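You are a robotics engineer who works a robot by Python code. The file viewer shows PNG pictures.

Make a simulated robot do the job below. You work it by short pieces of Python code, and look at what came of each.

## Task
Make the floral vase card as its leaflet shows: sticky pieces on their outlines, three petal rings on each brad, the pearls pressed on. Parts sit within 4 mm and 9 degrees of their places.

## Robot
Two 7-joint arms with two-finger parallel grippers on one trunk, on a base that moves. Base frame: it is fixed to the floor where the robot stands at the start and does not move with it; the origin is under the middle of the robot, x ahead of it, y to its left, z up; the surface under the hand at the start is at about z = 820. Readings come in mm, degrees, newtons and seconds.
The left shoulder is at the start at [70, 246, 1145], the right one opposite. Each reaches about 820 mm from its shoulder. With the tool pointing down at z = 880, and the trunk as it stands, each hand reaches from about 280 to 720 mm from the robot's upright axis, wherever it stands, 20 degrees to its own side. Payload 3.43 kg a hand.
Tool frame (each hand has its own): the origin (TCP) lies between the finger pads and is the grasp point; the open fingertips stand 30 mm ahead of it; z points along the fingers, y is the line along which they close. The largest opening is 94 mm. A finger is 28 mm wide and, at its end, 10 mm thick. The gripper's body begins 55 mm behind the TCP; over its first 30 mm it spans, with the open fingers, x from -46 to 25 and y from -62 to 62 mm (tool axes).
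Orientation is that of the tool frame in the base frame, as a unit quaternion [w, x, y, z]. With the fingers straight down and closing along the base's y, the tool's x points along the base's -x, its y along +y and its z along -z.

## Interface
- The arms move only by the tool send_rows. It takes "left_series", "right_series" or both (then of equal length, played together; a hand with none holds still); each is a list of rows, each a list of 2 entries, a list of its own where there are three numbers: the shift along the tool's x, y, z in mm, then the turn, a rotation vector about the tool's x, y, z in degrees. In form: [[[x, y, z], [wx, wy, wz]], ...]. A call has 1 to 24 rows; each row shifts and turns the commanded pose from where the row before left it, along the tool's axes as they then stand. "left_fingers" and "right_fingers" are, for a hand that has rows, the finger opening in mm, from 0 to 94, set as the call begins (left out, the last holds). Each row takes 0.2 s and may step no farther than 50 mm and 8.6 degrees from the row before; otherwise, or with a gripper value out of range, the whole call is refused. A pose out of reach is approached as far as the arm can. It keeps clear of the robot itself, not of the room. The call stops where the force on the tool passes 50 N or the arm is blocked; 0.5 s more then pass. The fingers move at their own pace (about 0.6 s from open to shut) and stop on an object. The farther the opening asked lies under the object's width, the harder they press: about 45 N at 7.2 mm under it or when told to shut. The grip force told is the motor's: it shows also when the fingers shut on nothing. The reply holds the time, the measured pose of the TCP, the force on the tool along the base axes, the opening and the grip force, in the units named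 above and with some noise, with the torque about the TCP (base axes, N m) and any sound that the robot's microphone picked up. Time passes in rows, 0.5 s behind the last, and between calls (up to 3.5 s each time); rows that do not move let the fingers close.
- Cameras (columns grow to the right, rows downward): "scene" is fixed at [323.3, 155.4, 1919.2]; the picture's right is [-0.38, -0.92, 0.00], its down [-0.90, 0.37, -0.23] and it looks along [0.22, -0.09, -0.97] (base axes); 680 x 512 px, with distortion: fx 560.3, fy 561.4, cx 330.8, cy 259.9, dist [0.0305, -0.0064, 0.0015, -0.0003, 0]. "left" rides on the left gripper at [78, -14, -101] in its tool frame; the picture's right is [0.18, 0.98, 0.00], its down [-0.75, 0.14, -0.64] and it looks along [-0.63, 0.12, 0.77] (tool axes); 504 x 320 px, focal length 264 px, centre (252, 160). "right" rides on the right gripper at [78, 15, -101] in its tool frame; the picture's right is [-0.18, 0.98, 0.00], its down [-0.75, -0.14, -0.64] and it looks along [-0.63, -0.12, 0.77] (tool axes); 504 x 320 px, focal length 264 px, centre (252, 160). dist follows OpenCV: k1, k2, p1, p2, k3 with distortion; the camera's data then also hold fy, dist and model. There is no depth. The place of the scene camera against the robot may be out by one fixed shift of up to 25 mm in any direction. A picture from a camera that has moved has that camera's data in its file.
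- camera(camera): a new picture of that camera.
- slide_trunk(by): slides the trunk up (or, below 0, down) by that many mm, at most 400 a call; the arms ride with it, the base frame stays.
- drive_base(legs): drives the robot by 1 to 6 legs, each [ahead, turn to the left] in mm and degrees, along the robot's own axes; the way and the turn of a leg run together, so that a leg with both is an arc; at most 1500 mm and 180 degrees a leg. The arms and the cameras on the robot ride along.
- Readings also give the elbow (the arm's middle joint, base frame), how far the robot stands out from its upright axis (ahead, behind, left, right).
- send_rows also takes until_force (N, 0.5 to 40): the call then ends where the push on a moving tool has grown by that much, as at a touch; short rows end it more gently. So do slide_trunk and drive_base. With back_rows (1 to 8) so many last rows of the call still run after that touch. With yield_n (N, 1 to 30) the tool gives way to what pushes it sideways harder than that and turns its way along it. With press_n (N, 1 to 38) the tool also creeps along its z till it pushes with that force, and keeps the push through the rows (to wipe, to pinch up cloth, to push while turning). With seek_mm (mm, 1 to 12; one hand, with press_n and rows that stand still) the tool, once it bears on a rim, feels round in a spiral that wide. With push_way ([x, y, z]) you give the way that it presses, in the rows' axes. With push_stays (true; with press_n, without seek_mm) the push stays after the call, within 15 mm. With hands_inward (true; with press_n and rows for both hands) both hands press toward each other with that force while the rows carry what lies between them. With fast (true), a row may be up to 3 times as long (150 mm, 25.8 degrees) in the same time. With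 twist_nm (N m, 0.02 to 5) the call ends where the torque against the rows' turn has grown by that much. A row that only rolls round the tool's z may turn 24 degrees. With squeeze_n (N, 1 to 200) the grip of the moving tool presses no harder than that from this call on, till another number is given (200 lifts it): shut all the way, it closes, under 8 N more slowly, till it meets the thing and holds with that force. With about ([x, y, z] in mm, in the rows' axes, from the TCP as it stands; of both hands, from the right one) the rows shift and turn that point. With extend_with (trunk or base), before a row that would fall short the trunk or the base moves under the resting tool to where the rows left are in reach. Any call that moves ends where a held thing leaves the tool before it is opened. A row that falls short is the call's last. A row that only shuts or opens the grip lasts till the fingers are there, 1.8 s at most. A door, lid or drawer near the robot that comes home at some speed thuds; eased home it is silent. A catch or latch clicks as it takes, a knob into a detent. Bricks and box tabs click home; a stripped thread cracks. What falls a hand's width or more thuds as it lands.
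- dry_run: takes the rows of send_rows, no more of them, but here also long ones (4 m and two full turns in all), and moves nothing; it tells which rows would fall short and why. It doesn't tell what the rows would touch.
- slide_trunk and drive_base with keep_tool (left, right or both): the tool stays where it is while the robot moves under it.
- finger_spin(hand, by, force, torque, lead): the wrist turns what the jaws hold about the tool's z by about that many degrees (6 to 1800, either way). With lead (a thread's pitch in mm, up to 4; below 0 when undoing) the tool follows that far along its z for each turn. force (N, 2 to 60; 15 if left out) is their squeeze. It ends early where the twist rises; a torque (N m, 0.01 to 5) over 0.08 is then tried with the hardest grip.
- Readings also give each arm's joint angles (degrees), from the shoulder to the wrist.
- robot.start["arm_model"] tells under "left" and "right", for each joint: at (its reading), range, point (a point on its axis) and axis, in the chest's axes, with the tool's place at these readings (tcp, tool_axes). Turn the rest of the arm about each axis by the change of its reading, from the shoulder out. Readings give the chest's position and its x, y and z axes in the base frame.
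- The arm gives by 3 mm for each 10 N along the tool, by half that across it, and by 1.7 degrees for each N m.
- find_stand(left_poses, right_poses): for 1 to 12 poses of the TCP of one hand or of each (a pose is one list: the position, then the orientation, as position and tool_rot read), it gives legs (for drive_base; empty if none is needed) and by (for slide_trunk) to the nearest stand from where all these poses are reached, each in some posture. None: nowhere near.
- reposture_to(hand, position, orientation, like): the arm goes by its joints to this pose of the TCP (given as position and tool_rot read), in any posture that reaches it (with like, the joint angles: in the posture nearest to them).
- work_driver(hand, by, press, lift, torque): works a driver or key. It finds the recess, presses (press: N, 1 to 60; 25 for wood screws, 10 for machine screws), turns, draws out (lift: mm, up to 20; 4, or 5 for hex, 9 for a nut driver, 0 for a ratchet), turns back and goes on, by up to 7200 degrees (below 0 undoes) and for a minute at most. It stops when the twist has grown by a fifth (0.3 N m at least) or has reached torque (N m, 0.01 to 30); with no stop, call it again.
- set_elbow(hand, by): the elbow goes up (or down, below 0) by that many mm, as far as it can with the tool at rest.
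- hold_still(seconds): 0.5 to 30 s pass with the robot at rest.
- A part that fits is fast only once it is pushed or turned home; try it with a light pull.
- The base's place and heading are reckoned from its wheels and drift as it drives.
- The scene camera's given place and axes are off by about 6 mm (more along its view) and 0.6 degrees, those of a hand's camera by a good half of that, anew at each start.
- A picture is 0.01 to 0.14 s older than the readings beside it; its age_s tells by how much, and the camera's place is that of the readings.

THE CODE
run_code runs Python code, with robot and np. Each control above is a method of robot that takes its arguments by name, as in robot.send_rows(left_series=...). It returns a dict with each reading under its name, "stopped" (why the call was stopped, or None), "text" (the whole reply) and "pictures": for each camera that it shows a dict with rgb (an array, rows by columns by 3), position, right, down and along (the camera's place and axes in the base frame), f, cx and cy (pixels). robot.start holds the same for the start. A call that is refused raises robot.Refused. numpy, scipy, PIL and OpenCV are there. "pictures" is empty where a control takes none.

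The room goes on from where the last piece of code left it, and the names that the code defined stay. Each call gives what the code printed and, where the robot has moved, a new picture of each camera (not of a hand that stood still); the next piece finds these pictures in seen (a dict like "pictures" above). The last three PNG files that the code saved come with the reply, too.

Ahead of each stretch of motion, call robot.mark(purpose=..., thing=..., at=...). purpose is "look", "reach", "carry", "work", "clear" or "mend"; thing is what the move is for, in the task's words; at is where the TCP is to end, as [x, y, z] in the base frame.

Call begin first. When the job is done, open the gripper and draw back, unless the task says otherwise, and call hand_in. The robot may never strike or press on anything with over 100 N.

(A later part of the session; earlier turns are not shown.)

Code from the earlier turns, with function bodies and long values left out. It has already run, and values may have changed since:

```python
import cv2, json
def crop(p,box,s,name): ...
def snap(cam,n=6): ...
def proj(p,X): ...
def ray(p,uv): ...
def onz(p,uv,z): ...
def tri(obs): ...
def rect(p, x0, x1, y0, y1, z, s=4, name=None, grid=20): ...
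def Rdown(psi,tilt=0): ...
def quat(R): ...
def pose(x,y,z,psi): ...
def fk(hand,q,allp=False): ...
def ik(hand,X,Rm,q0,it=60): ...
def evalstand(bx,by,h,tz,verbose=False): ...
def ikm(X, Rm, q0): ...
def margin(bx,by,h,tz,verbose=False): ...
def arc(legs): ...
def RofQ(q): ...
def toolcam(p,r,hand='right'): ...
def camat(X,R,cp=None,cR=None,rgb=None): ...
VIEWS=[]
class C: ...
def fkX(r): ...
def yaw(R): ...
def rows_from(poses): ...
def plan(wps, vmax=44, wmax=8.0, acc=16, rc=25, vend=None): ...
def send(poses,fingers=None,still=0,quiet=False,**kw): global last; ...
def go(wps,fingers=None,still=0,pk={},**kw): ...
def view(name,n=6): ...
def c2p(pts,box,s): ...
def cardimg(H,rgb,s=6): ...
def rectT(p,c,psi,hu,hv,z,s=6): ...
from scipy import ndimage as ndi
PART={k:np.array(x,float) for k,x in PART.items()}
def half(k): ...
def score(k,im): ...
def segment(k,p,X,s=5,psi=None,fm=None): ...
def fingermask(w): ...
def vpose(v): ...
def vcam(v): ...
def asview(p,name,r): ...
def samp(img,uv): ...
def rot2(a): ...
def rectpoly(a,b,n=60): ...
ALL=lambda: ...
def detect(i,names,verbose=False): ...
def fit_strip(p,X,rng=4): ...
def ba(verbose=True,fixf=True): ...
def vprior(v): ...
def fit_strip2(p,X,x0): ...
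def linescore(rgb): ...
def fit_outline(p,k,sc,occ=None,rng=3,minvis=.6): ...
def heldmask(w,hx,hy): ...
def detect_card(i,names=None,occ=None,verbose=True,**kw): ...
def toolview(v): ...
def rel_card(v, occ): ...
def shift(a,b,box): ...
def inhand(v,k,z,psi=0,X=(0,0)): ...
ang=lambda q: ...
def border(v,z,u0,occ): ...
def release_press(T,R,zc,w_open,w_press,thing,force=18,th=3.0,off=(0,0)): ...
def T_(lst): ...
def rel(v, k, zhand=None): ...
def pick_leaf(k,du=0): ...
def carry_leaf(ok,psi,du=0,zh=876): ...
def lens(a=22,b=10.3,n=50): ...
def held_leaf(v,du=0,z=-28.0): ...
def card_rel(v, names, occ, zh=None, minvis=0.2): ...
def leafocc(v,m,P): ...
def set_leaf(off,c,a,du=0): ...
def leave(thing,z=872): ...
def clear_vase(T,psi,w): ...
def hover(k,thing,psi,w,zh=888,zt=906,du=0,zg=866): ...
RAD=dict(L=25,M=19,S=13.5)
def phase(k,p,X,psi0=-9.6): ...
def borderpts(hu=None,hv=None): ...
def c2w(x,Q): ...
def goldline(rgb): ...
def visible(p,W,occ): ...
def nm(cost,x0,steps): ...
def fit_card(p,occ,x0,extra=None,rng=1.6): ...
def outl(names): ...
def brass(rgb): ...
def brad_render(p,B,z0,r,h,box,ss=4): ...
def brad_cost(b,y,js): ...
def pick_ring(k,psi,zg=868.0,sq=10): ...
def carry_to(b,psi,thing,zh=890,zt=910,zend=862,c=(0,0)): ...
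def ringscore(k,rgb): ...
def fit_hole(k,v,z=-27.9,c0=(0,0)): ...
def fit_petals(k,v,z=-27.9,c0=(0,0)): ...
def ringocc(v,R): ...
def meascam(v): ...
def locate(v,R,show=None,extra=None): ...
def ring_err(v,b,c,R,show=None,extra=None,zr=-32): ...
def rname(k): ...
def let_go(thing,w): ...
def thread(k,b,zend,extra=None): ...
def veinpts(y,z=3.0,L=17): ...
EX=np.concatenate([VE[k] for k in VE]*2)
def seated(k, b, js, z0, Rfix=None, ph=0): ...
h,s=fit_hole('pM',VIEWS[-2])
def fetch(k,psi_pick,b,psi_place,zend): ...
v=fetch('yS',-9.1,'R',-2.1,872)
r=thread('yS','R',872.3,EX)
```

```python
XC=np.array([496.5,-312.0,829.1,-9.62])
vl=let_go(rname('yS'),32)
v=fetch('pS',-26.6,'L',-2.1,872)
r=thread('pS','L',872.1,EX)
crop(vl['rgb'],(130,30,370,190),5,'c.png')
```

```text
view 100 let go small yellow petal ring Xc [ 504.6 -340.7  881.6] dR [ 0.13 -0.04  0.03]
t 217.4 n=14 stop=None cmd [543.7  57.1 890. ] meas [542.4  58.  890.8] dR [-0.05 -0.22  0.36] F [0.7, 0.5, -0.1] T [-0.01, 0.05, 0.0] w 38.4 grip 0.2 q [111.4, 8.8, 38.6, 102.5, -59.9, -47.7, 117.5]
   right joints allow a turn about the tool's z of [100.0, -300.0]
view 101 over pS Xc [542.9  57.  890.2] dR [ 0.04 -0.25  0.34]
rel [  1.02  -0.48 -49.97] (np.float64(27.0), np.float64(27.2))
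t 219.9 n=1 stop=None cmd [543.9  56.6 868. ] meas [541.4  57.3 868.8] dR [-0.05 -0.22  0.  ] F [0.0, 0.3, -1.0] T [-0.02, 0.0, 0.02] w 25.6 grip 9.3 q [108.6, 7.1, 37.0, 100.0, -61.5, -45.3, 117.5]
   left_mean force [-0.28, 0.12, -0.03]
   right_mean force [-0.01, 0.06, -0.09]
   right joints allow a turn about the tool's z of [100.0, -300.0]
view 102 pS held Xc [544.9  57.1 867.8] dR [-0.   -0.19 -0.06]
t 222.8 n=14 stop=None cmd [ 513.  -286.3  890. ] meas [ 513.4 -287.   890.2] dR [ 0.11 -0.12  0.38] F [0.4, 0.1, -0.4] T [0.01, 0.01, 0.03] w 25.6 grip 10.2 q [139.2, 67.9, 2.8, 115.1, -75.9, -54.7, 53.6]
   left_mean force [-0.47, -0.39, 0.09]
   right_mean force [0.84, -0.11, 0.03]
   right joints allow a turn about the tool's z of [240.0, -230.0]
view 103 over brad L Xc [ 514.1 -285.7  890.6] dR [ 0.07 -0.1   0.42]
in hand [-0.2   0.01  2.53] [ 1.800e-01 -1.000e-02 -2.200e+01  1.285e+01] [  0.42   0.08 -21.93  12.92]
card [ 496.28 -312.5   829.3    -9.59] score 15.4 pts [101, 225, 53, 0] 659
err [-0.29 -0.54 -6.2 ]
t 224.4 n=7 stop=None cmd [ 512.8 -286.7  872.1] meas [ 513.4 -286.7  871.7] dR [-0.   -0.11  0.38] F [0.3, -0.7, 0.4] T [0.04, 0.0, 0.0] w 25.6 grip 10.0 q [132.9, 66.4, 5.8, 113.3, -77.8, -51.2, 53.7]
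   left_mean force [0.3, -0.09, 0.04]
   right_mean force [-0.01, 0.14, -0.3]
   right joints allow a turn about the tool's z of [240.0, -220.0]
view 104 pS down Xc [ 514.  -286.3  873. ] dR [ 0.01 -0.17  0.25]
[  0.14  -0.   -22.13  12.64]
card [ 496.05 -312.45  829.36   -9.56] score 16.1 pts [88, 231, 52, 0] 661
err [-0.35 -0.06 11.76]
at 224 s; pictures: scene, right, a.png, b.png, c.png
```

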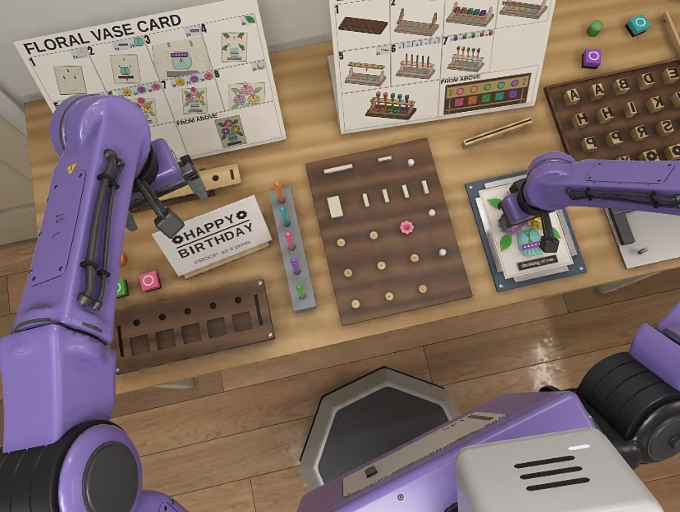

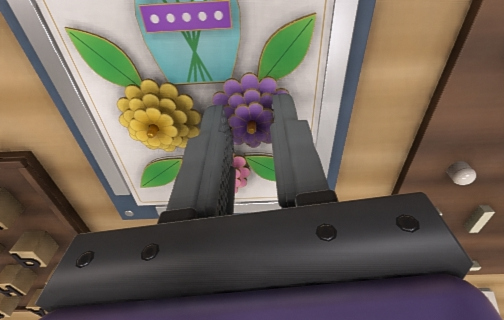

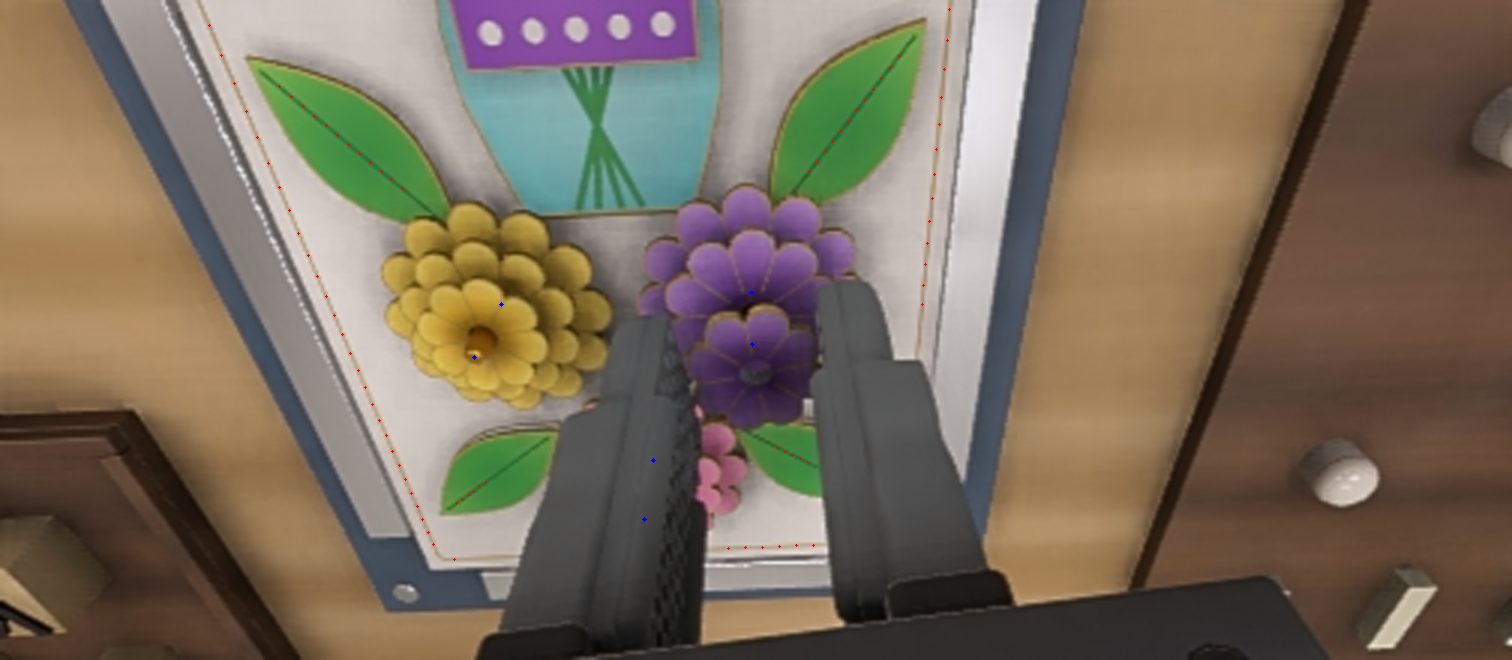

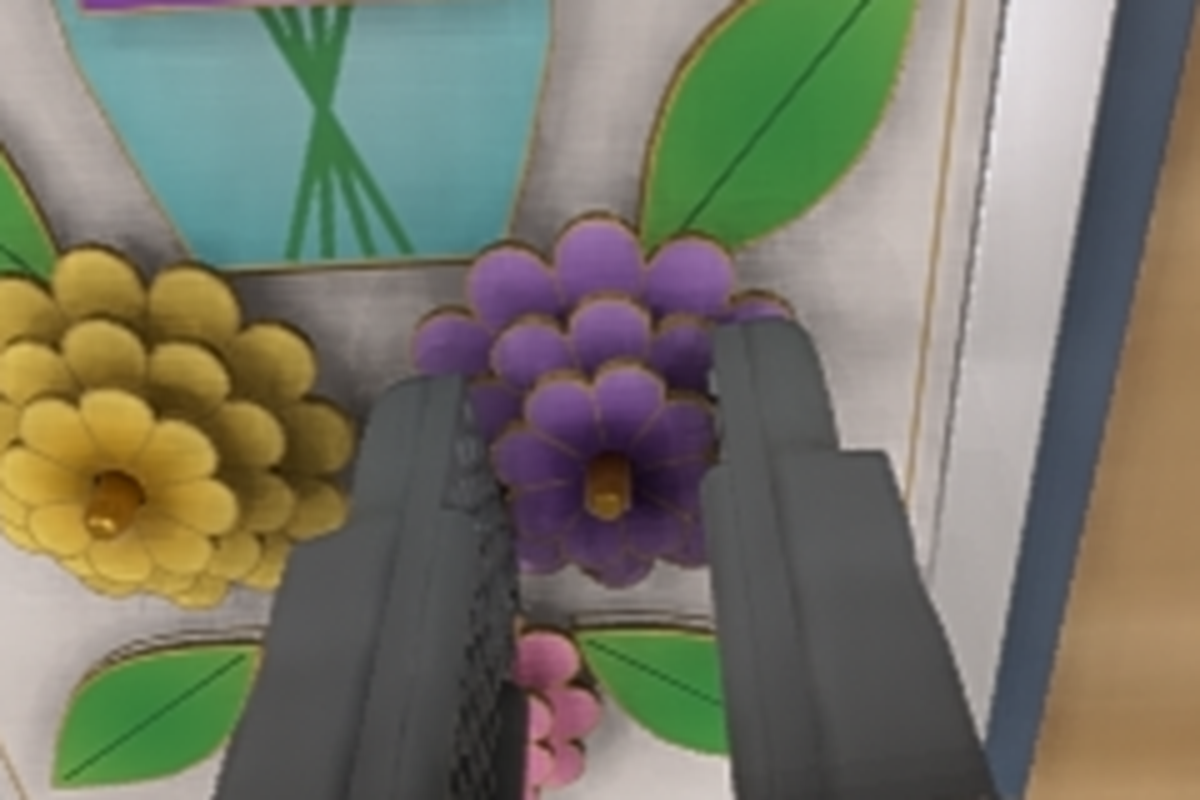

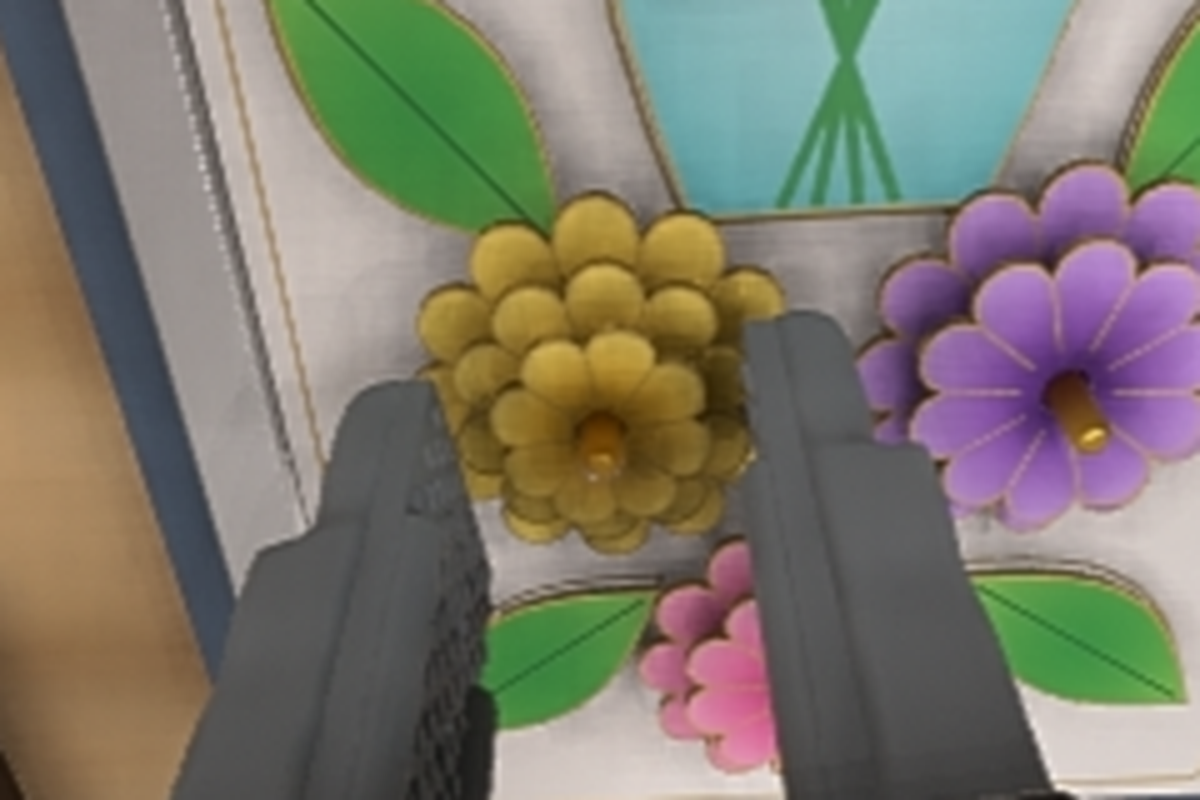

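```python
vl=let_go(rname('pS'),32)
v=fetch('kS',1.7,'T',-2.1,872)
r=thread('kS','T',872.0,EX)
assert r['stopped'] is None and r['right_mean force'][2]<4
vl=let_go(rname('kS'),32)
v=hover('pearl2','pearl',-9.6,28,zh=888,zt=906,zg=863)
crop(v['rgb'],(200,60,300,140),12,'c.png')
```

```text
view 105 let go small purple petal ring Xc [ 513.7 -286.6  879.8] dR [ 0.04 -0.28  0.21]
t 227.8 n=9 stop=None cmd [584.  -87.9 890. ] meas [584.6 -86.7 890.4] dR [ 0.12 -0.23  0.13] F [-0.4, 0.1, -0.3] T [-0.03, 0.03, -0.01] w 37.4 grip 0.0 q [114.1, 31.4, 31.2, 105.1, -63.5, -49.2, 71.2]
   right joints allow a turn about the tool's z of [190.0, -250.0]
view 106 over kS Xc [583.2 -86.6 891.2] dR [ 0.18 -0.28  0.05]
rel [  0.19  -1.03 -49.97] (np.float64(26.8), np.float64(26.2))
t 230.4 n=1 stop=None cmd [584.1 -88.8 868. ] meas [585.4 -88.8 869.8] dR [ 0.12 -0.23  0.13] F [0.3, -0.4, -0.3] T [0.0, 0.02, 0.02] w 24.8 grip 10.7 q [110.3, 30.7, 31.5, 102.8, -66.2, -47.3, 71.4]
   left_mean force [0.03, -0.2, -0.16]
   right_mean force [0.11, 0.02, -0.05]
   right joints allow a turn about the tool's z of [190.0, -250.0]
view 107 kS held Xc [584.3 -88.3 868. ] dR [ 0.09 -0.29 -0.02]
t 232.8 n=11 stop=None cmd [ 553.8 -321.7  890. ] meas [ 554.1 -320.4  890.4] dR [ 0.46 -0.12  0.27] F [-0.4, 0.7, 0.4] T [0.01, -0.02, 0.0] w 24.8 grip 10.2 q [131.3, 68.0, 11.9, 103.6, -67.0, -57.5, 42.8]
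   left_mean force [0.18, -0.06, 0.37]
   right_mean force [0.31, 0.14, -0.16]
   right joints allow a turn about the tool's z of [230.0, -220.0]
view 108 over brad T Xc [ 553.6 -321.8  890. ] dR [ 0.36 -0.08  0.34]
in hand [-0.18  0.11  2.65] [ -0.03  -0.11 -22.83  12.87] [  0.03  -0.03 -22.95  12.71]
card [ 496.53 -311.65  829.28   -9.64] score 16.2 pts [135, 147, 11, 0] 517
err [-0.03  0.11 -6.22]
t 234.4 n=7 stop=None cmd [ 553.8 -321.6  872. ] meas [ 554.5 -321.   872.7] dR [ 0.45 -0.24  0.38] F [-0.2, 0.8, 0.2] T [0.01, -0.02, -0.01] w 24.8 grip 10.7 q [125.4, 66.7, 14.6, 101.7, -68.1, -54.2, 42.2]
   left_mean force [-0.31, -0.21, -0.13]
   right_mean force [0.28, -0.45, -0.25]
   right joints allow a turn about the tool's z of [230.0, -220.0]
view 109 kS down Xc [ 555.3 -321.7  872. ] dR [ 0.33 -0.08  0.4 ]
[ -0.04  -0.13 -23.28  12.62]
card [ 496.13 -311.78  828.96   -9.58] score 17.0 pts [140, 151, 43, 0] 512
err [-0.43 -0.03 11.46]
view 110 let go small pink petal ring Xc [ 554.7 -321.7  881.2] dR [ 0.34 -0.16  0.35]
t 238.0 n=9 stop=None cmd [ 593.2 -149.1  888. ] meas [ 592.2 -148.   888.6] dR [ 0.21 -0.25  0.2 ] F [-0.1, -0.1, -0.1] T [-0.02, 0.01, -0.02] w 27.7 grip 0.0 q [115.4, 39.4, 27.7, 103.6, -63.1, -49.7, 72.7]
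   right joints allow a turn about the tool's z of [190.0, -250.0]
view 111 over pearl2 Xc [ 592.9 -147.1  889.1] dR [ 0.15 -0.16  0.29]
at 238 s; pictures: scene, right, a.png, b.png, c.png
```

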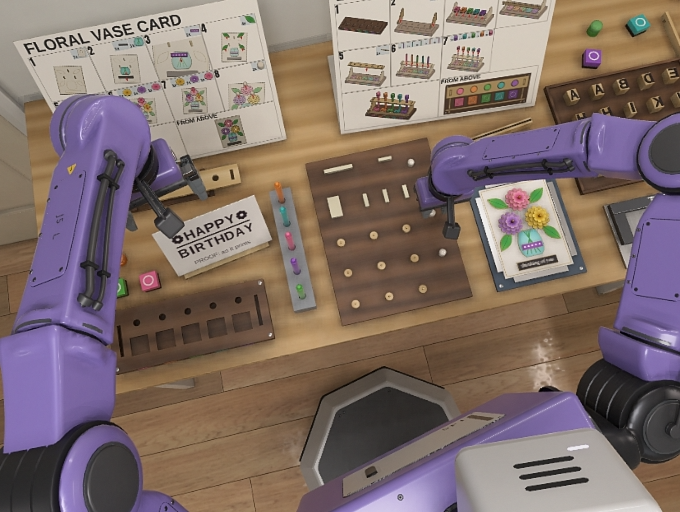

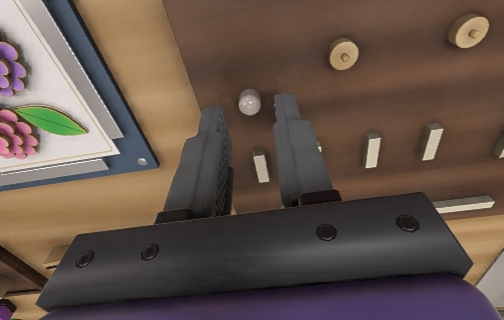

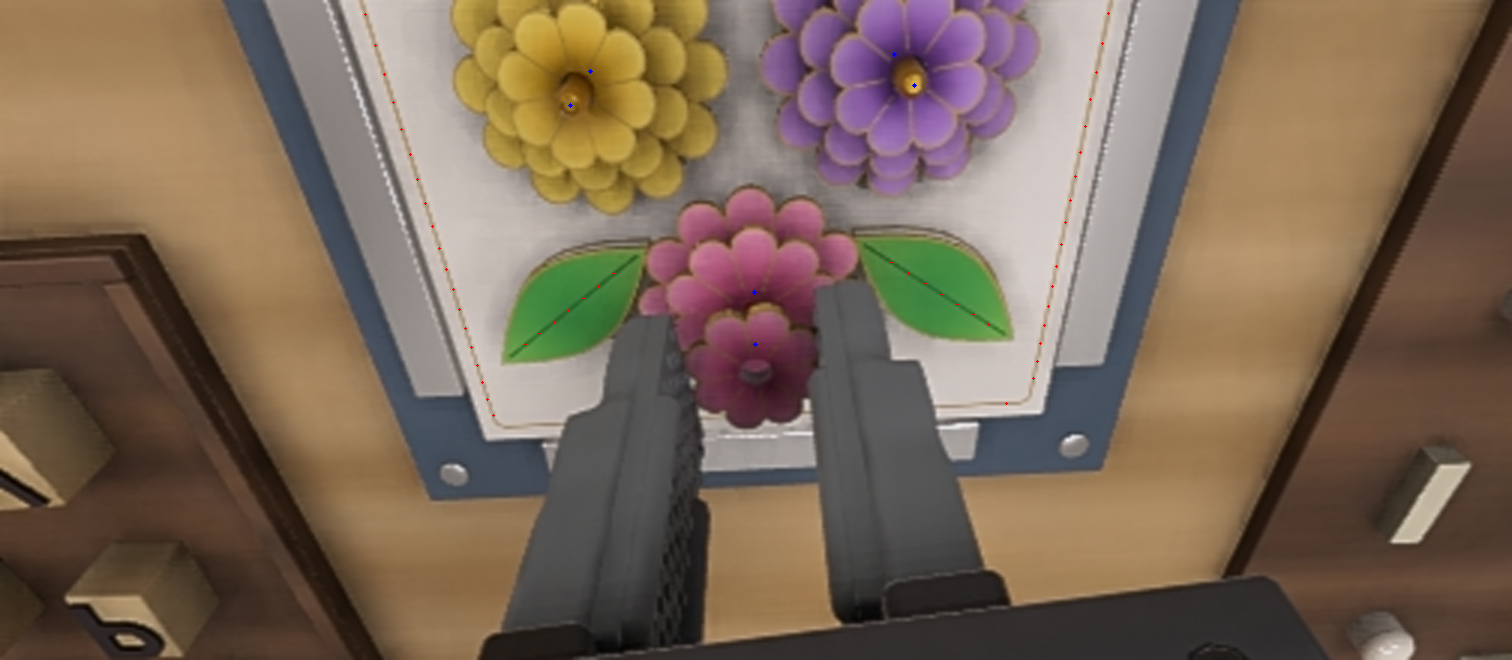

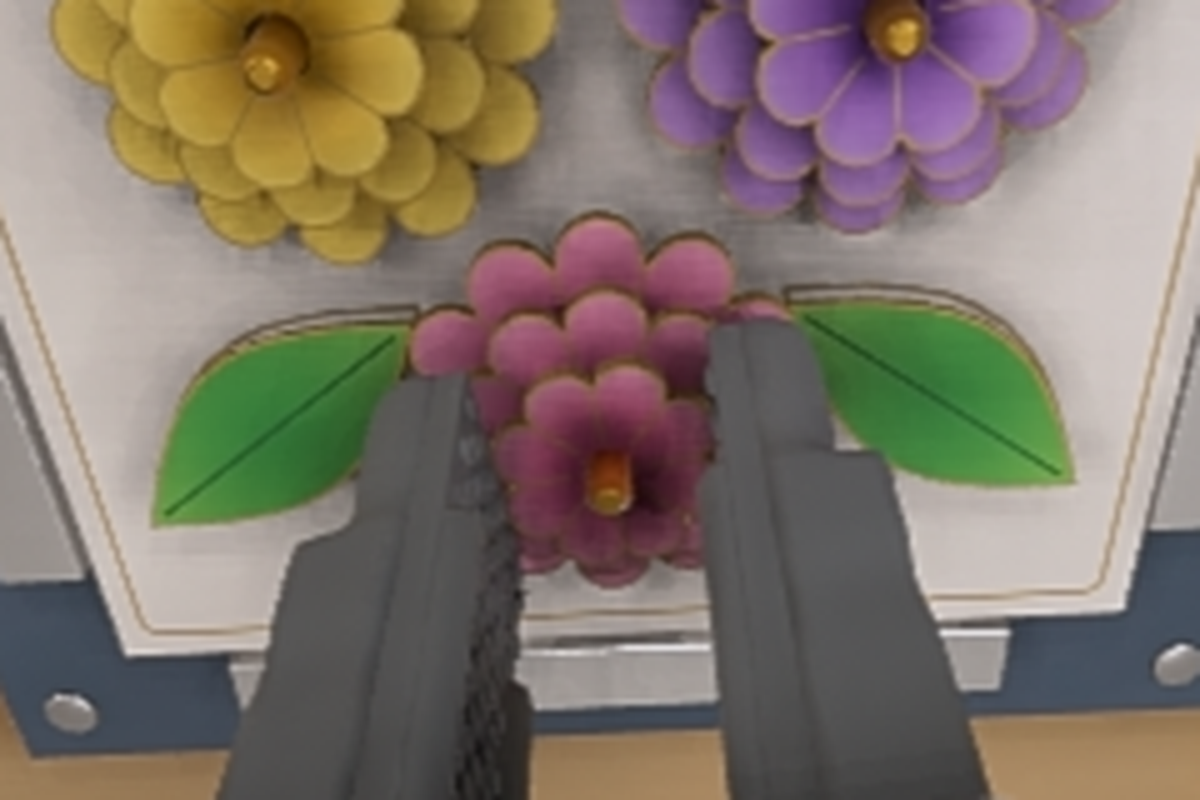

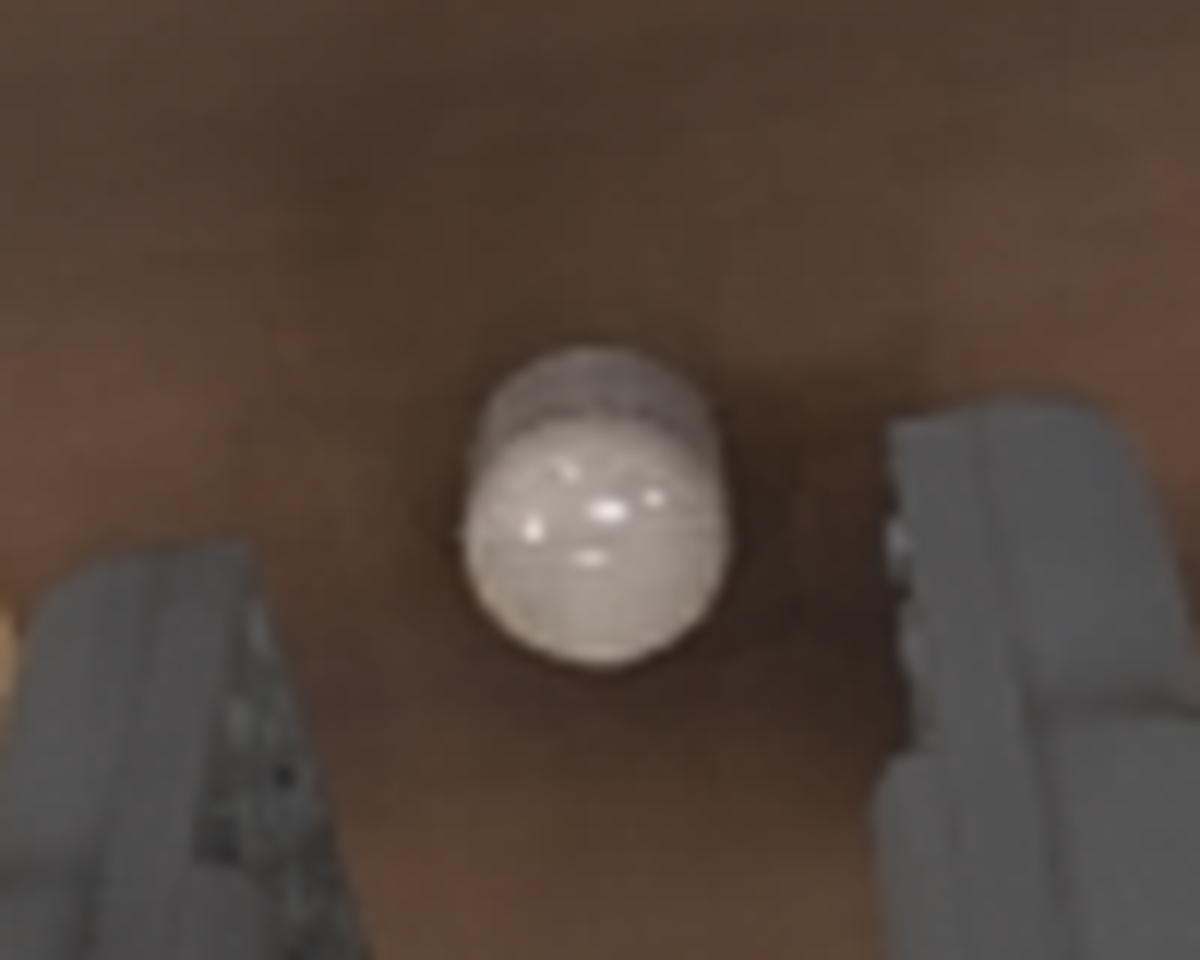

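```python
def pearl_pts(x,y,z0,r,hc,hd):
    th=np.linspace(0,2*np.pi,40,endpoint=False); L=[(r,z0)]+[(r*np.cos(a),z0+hc+hd*np.sin(a)) for a in np.linspace(0,1.5,8)]
    return np.concatenate([np.c_[x+a*np.cos(th),y+a*np.sin(th),np.full(40,z)] for a,z in L])
def hull_render(p,P,box,ss=4):
    m=np.zeros(((box[3]-box[1])*ss,(box[2]-box[0])*ss),np.uint8); q=((proj(p,P)-box[:2]+.5)*ss-.5)*16
    cv2.fillConvexPoly(m,cv2.convexHull(np.round(q).astype(np.int32)),255,cv2.LINE_AA,4)
    return cv2.GaussianBlur(cv2.resize(m,None,fx=1/ss,fy=1/ss,interpolation=cv2.INTER_AREA).astype(np.float32)/255,(0,0),.6)
def hull_edge(p,P,n=80):
    uv=proj(p,P).astype(np.float32); H=cv2.convexHull(uv)[:,0].astype(float); H=np.r_[H,H[:1]]
    s=np.r_[0,np.cumsum(np.linalg.norm(np.diff(H,axis=0),axis=1))]; t=np.linspace(0,s[-1],n,endpoint=False)
    f=lambda t:np.c_[np.interp(t%s[-1],s,H[:,0]),np.interp(t%s[-1],s,H[:,1])]
    E=f(t); T=f(t+.7)-f(t-.7); N=np.c_[T[:,1],-T[:,0]]; N/=np.linalg.norm(N,axis=1,keepdims=True)
    N*=np.sign(((E-E.mean(0))*N).sum(1))[:,None]; return E,N
def pscore(rgb): return ndi.spline_filter(ndi.gaussian_filter(np.log(rgb[...,2].astype(float)+15),.5))
def pedge(p,sc,P):
    E,N=hull_edge(p,P); return (samp(sc,E+.8*N)-samp(sc,E-.8*N)).mean()
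PV=[(111,'pearl2'),(29,'pearl3'),(31,'pearl3'),(45,'pearl1'),(67,'pearl1'),(68,'pearl1'),(87,'pearl2'),(88,'pearl2'),(103,'pearl2'),(104,'pearl2'),(57,'pearl2'),(2,'pearl3')]
D=[]
for j,k in PV:
    v_=VIEWS[j]; X,R=(v_['X'],v_['R']) if 'X' in v_ else vprior(v_)[:2]; p=camat(X,R,rgb=v_['rgb']); u=proj(p,PART[k])
    if 12<u[0]<492: D.append((j,k,p,pscore(v_['rgb'])))
def fitxy(p,sc,k,g,z0=828.3):
    x0=PART[k][:2]; cost=lambda x:pedge(p,sc,pearl_pts(*x,z0,*g))
    best=min((cost(x0+[a,b]),a,b) for a in np.arange(-3,3.1,1) for b in np.arange(-3,3.1,1)); o=nm(cost,x0+best[1:],[.3,.3]); return o.x,o.fun
g=np.array([6.7,8.5,3.]); XY=[fitxy(p,sc,k,g)[0] for j,k,p,sc in D]
for it in range(3):
    def cost(w):
        # keep the silhouette's centre fixed while the shape changes
        t=0
        for (j,k,p,sc),xy in zip(D,XY):
            d=(np.r_[xy,835]-p['position']); sh=d[:2]/d[2]*((w[1]+.4*w[2])-(g[1]+.4*g[2]))/2
            t+=pedge(p,sc,pearl_pts(*(xy+sh),828.3,*w))
        return t
    g=nm(cost,g,[.2,.6,.6]).x; XY=[fitxy(p,sc,k,g)[0] for j,k,p,sc in D]; print(g.round(2))
for (j,k,p,sc),xy in zip(D,XY): print(j,k,xy.round(1),(xy-PART[k][:2]).round(1),round(pedge(p,sc,pearl_pts(*xy,828.3,*g)),2))
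```

```text
[7.04 7.26 4.31]
[7.05 7.29 4.36]
[7.05 7.43 4.31]
111 pearl2 [ 593.6 -149.6] [ 0.3 -0.5] -0.6
29 pearl3 [ 711.2 -155. ] [ 0.5 -0.1] -0.51
31 pearl3 [ 711.3 -155.1] [ 0.6 -0.2] -0.48
45 pearl1 [ 511.7 -132.2] [1.8 1.5] -0.5
67 pearl1 [ 511.3 -132.2] [1.3 1.5] -0.55
68 pearl1 [ 511.6 -132.1] [1.7 1.6] -0.53
87 pearl2 [ 595.  -148.7] [1.8 0.4] -0.53
103 pearl2 [ 595.9 -148.4] [2.7 0.7] -0.51
104 pearl2 [ 596.2 -148.1] [3.  1.1] -0.52
2 pearl3 [ 711.  -155.4] [ 0.3 -0.5] -0.52
at 238 s; pictures: none, as the robot has not moved
```

```python
PG=np.array([7.05,7.4,4.3]); PZ=829.4
def fit_pearl(v,zh,c0=(0,0),rng=3,sides=True):
    tv=toolview(v); sc=pscore(v['rgb']); fm=fingermask(v['w']+3.)
    def cost(x):
        E,N=hull_edge(tv,pearl_pts(*x,PZ-zh,*PG)); d=samp(sc,E+.8*N)-samp(sc,E-.8*N)
        return d.mean() if sides else d[np.abs(N[:,1])>.5].mean()
    best=min((cost(np.array([c0[0]+a,c0[1]+b])),a,b) for a in np.arange(-rng,rng+.1,.5) for b in np.arange(-rng,rng+.1,.5) if sides or abs(b)<.6)
    o=nm(cost,np.array([c0[0]+best[1],c0[1]+best[2]]),[.2,.2]); return o.x,o.fun
def pick_pearl(k):
    c,s=fit_pearl(VIEWS[-1],C.X[2]+.3); print('hover',c.round(2),round(s,2))
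    psi=yaw(C.R); T=C.X[:2]+rot2(psi)@(c*[.6,.8])
    go([(T[0],T[1],861.4,psi)],pk=dict(acc=7,vmax=20,wmax=5),quiet=True); v=view('at '+k)
    c0,s=fit_pearl(v,861.7); print('at',c0.round(2),round(s,2))
    r=send([],fingers=0,still=1,squeeze_n=32); v=view(k+' held'); assert 10<r['right_gripper_width']<15.5
    c,s=fit_pearl(v,861.7,c0=(c0[0],0),rng=1.5,sides=False); print('held',c.round(2),round(s,2)); return c0,c
c0,c=pick_pearl('pearl2'); c=np.array([(c0[0]+c[0])/2,0])
v=carry_to('T',-9.6,'pearl',c=c,zend=876.5)
e,x=ring_err(v,'T',c,7.5,'a.png',EX)
crop(np.hstack([VIEWS[j]['rgb'][85:160,215:290] for j in (-3,-2,-1)]),(0,0,225,75),7,'b.png')
```

```text
hover [ 0.14 -1.31] -0.62
view 112 at pearl2 Xc [ 593.1 -149.7  861.8] dR [ 0.13 -0.17  0.31]
at [0.21 0.55] -0.54
t 240.2 n=1 stop=None cmd [ 593.1 -150.2  861.4] meas [ 592.6 -149.1  862.4] dR [ 0.22 -0.13  0.2 ] F [-0.2, -0.3, 0.4] T [0.01, 0.0, -0.01] w 13.2 grip 28.8 q [111.3, 37.6, 27.3, 100.9, -64.9, -46.1, 72.0]
   left_mean force [-0.07, 0.27, -0.06]
   right_mean force [0.04, -0.02, 0.04]
   right joints allow a turn about the tool's z of [190.0, -250.0]
view 113 pearl2 held Xc [ 592.9 -149.6  862. ] dR [ 0.14 -0.17  0.3 ]
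held [ 0.17 -0.22] -0.28
t 242.5 n=10 stop=None cmd [ 553.5 -321.7  890. ] meas [ 553.4 -321.5  891.1] dR [ 0.22 -0.13  0.2 ] F [0.1, 0.0, 0.7] T [-0.01, -0.04, 0.03] w 13.2 grip 29.3 q [132.2, 67.5, 10.8, 104.1, -67.1, -56.9, 50.7]
   left_mean force [0.0, 0.46, 0.15]
   right_mean force [-0.08, 0.39, 0.03]
   right joints allow a turn about the tool's z of [220.0, -220.0]
view 114 over brad T Xc [ 553. -322.  892.] dR [ 0.2  -0.28  0.2 ]
card [ 497.27 -312.17  828.34   -9.7 ] score 15.7 pts [122, 163, 39, 0] 548
err [ 0.64 -0.37 -7.16]
at 243 s; pictures: scene, right, a.png, b.png
```

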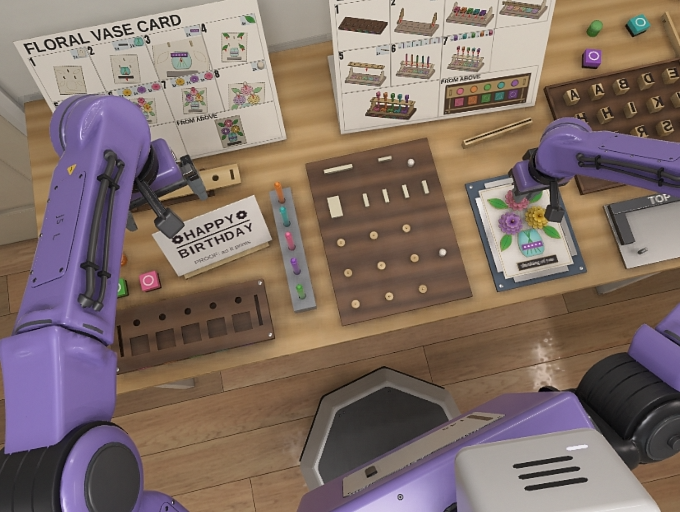

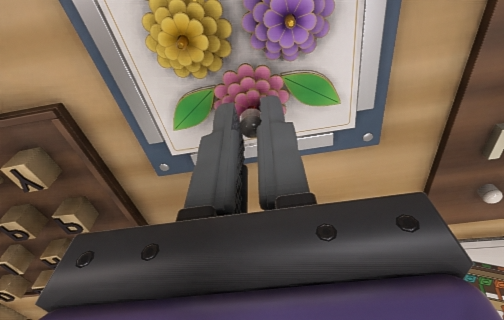

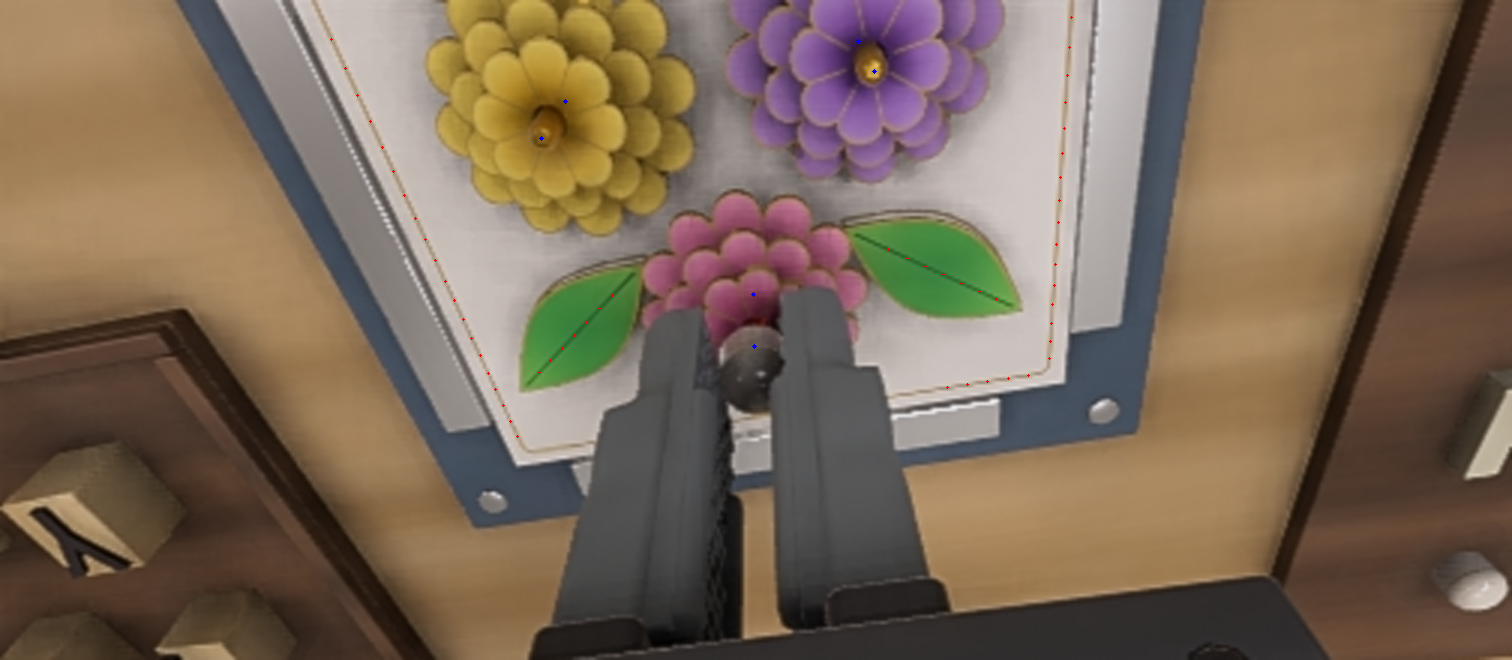

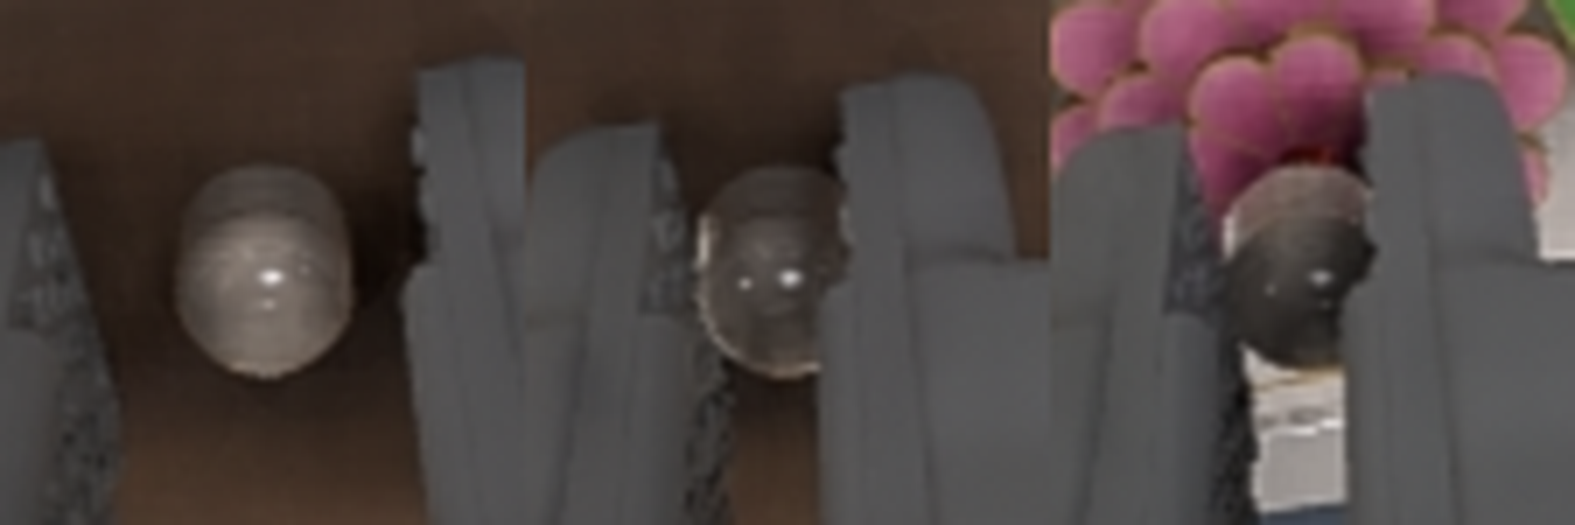

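```python
T=C.X[:2]+e[:2]*.6
send([(np.r_[T,z],C.R) for z in (887.5,885)],still=1); v=view('pearl near T')
e,x=ring_err(v,'T',c,7.5,None,EX,zr=-32.3)
T=C.X[:2]+e[:2]*.7
robot.mark(purpose='work',thing='pearl',at=[T[0],T[1],876.3])
r=send([(np.r_[T,z],C.R) for z in (883.5,882,880.5,879,877.5,876)],still=2,until_force=7); v=view('pearl T in')
e,x=ring_err(v,'T',c,7.5,None,EX,zr=-32.3)
crop(v['rgb'],(190,70,320,170),8,'b.png')
```

```text
t 243.5 n=3 stop=None cmd [ 553.9 -321.9  885. ] meas [ 554.5 -321.8  885.9] dR [ 0.22 -0.13  0.2 ] F [-0.4, -0.3, 0.7] T [0.02, -0.01, 0.01] w 13.2 grip 29.9 q [130.5, 66.9, 11.5, 103.3, -67.1, -55.8, 50.1]
   right joints allow a turn about the tool's z of [220.0, -220.0]
view 115 pearl near T Xc [ 553.5 -323.1  885.3] dR [ 0.13 -0.16  0.27]
card [ 496.39 -311.79  828.71   -9.66] score 16.1 pts [123, 164, 43, 0] 554
err [-0.58  0.29 -1.49]
t 245.3 n=8 stop=None cmd [ 553.5 -321.7  876. ] meas [ 553.3 -320.6  878.4] dR [ 0.09 -0.24  0.2 ] F [-1.0, -0.8, 4.6] T [-0.05, 0.02, 0.0] w 13.2 grip 28.8 q [128.2, 66.0, 12.2, 102.6, -67.4, -54.0, 49.8]
   left_mean force [0.13, 0.25, 0.16]
   right_mean force [-0.22, -0.51, 3.2]
   right joints allow a turn about the tool's z of [220.0, -220.0]
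view 116 pearl T in Xc [ 554.3 -322.   878.1] dR [ 0.11 -0.22  0.33]
card [ 496.34 -312.26  827.22   -9.65] score 16.0 pts [126, 167, 42, 0] 559
err [-0.27 -0.33  6.02]
at 245 s; pictures: scene, right, b.png
```

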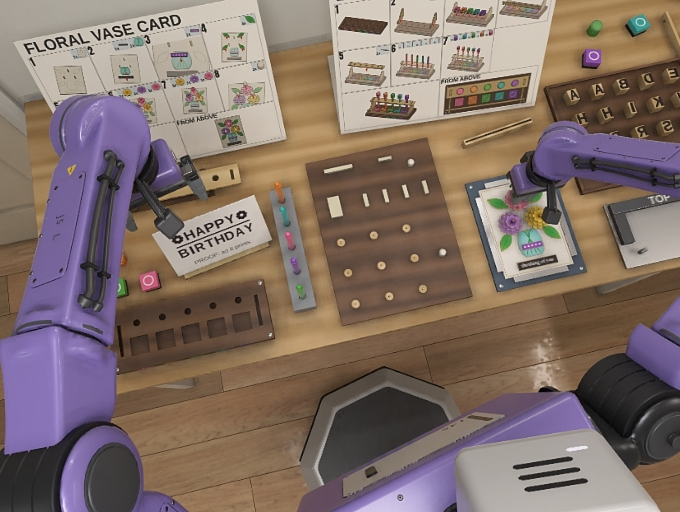

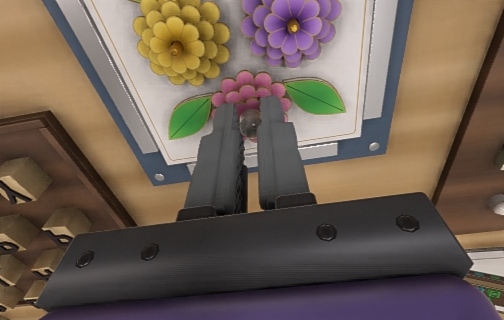

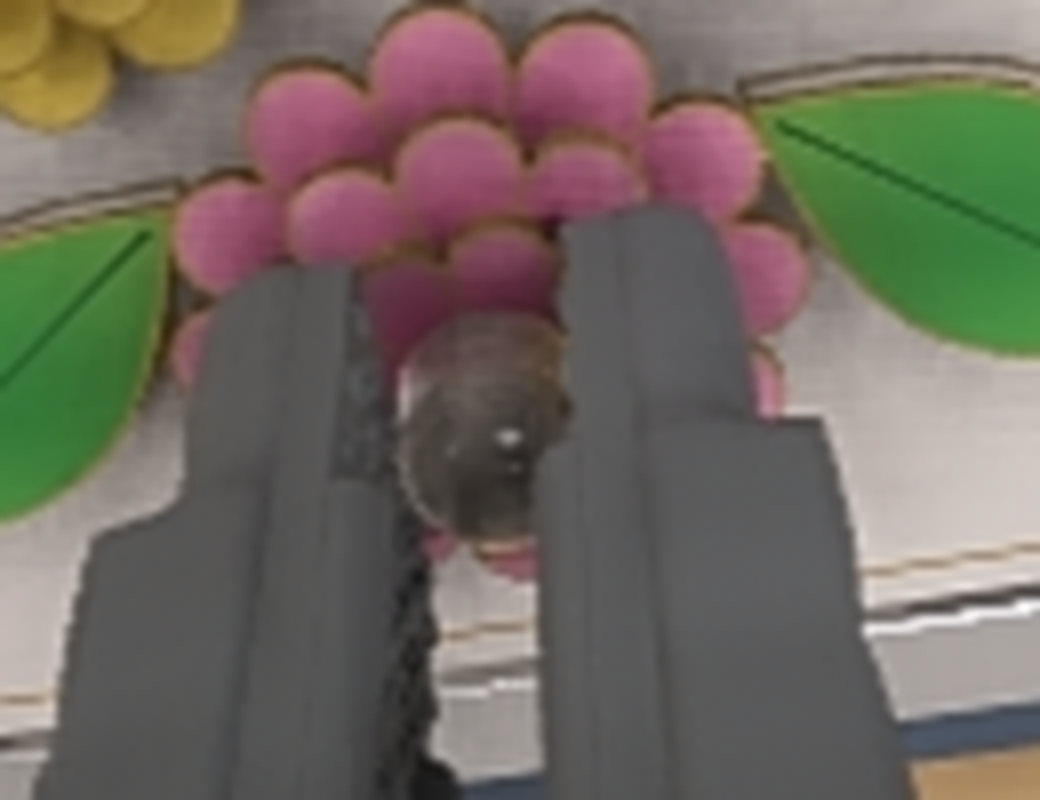

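```python
r=send([(np.r_[T,z],C.R) for z in (874.5,873,871.5,870,868.8)],still=3,until_force=22); v=view('pearl T pressed')
print([l for l in r['text'].split('\n') if 'sound' in l or 'click' in l or 'hear' in l])
e,x=ring_err(v,'T',c,7.5,None,EX,zr=-32.3) if r['stopped'] else (None,None)
def hand_over_card(v,R=7.5,zguess=877):
    p,Rm=meascam(v); p['position']=p['position']+[0,0,zguess-v['Xcmd'][2]]
    x,s,Q=fit_card(p,ringocc(v,R),XC,EX,rng=2.); print('TCP above card',round(zguess-x[2],2),'card',x.round(2),round(s,1)); return zguess-x[2]
hand_over_card(VIEWS[116]); hand_over_card(v)
print(shift(VIEWS[116]['rgb'],v['rgb'],(240,108,258,138)))
crop(np.hstack([VIEWS[j]['rgb'][75:160,205:300] for j in (116,-1)]),(0,0,190,85),8,'b.png')
```

```text
t 247.2 n=8 stop=None cmd [ 553.5 -321.7  868.8] meas [ 553.3 -320.4  878.2] dR [-0.27 -0.44  0.42] F [-2.8, -5.5, 22.8] T [-0.19, 0.04, -0.01] w 13.2 grip 28.9 q [127.6, 65.4, 12.3, 102.3, -67.7, -53.4, 50.0]
   left_mean force [-0.46, -0.17, -0.28]
   right_mean force [-1.76, -5.77, 21.56]
   right joints allow a turn about the tool's z of [220.0, -220.0]
   heard snap
view 117 pearl T pressed Xc [ 554.7 -321.   878. ] dR [-0.31 -0.57  0.35]
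['heard: snap']
TCP above card 48.82 card [ 496.36 -312.27  828.18   -9.65] 16.4
TCP above card 48.73 card [ 496.43 -312.54  828.27   -9.52] 16.4
(array([0.14, 0.04], dtype=float32), 0.962)
at 247 s; pictures: scene, b.png
```

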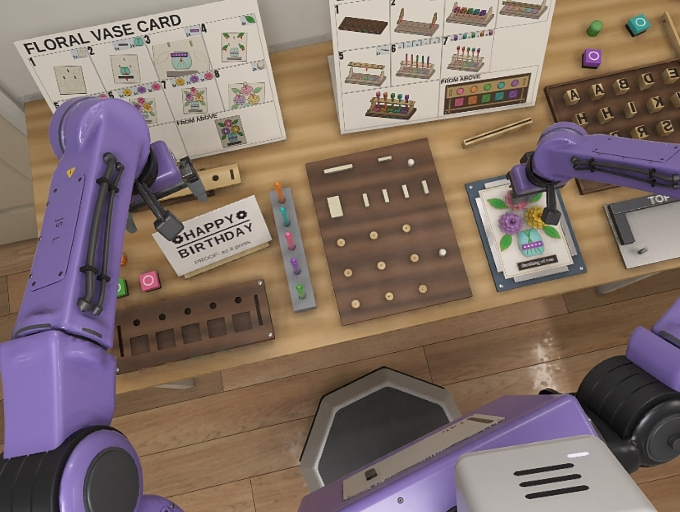

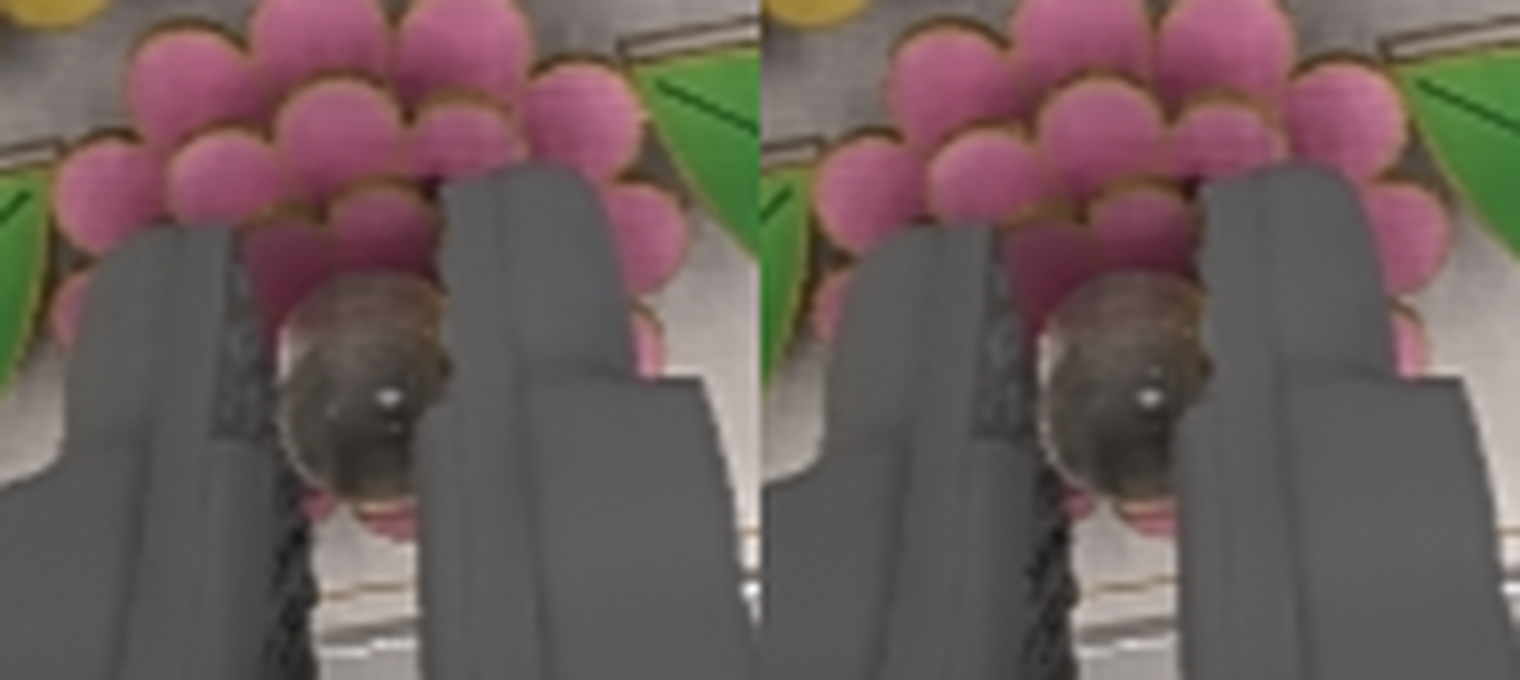

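```python
r=send([(np.r_[T,z],C.R) for z in (873,877,879.0)],still=3); v=view('pearl T pull')
hand_over_card(v)
print('card',shift(VIEWS[116]['rgb'],v['rgb'],(290,70,350,120)),shift(VIEWS[116]['rgb'],v['rgb'],(135,10,225,85)),'jig screws',shift(VIEWS[116]['rgb'],v['rgb'],(364,138,386,156)),shift(VIEWS[116]['rgb'],v['rgb'],(150,170,170,186)))
```

```text
t 248.5 n=6 stop=None cmd [ 553.5 -321.7  879. ] meas [ 553.8 -322.2  878.4] dR [ 0.09 -0.24  0.31] F [0.3, -1.4, 0.4] T [-0.03, -0.07, 0.02] w 13.2 grip 29.0 q [129.0, 66.6, 12.0, 103.1, -67.9, -54.8, 50.3]
   left_mean force [0.07, 0.07, 0.09]
   right_mean force [0.84, -1.5, 0.38]
   right joints allow a turn about the tool's z of [220.0, -220.0]
view 118 pearl T pull Xc [ 552.8 -321.2  878.2] dR [-0.04 -0.25  0.28]
TCP above card 49.68 card [ 496.64 -311.93  827.32   -9.57] 15.9
card (array([ 0.38, -0.55], dtype=float32), 0.965) (array([ 1.44, -0.25], dtype=float32), 0.968) jig screws (array([ 0.39, -0.69], dtype=float32), 0.943) (array([ 1.12, -0.78], dtype=float32), 0.963)
at 249 s; pictures: scene
```

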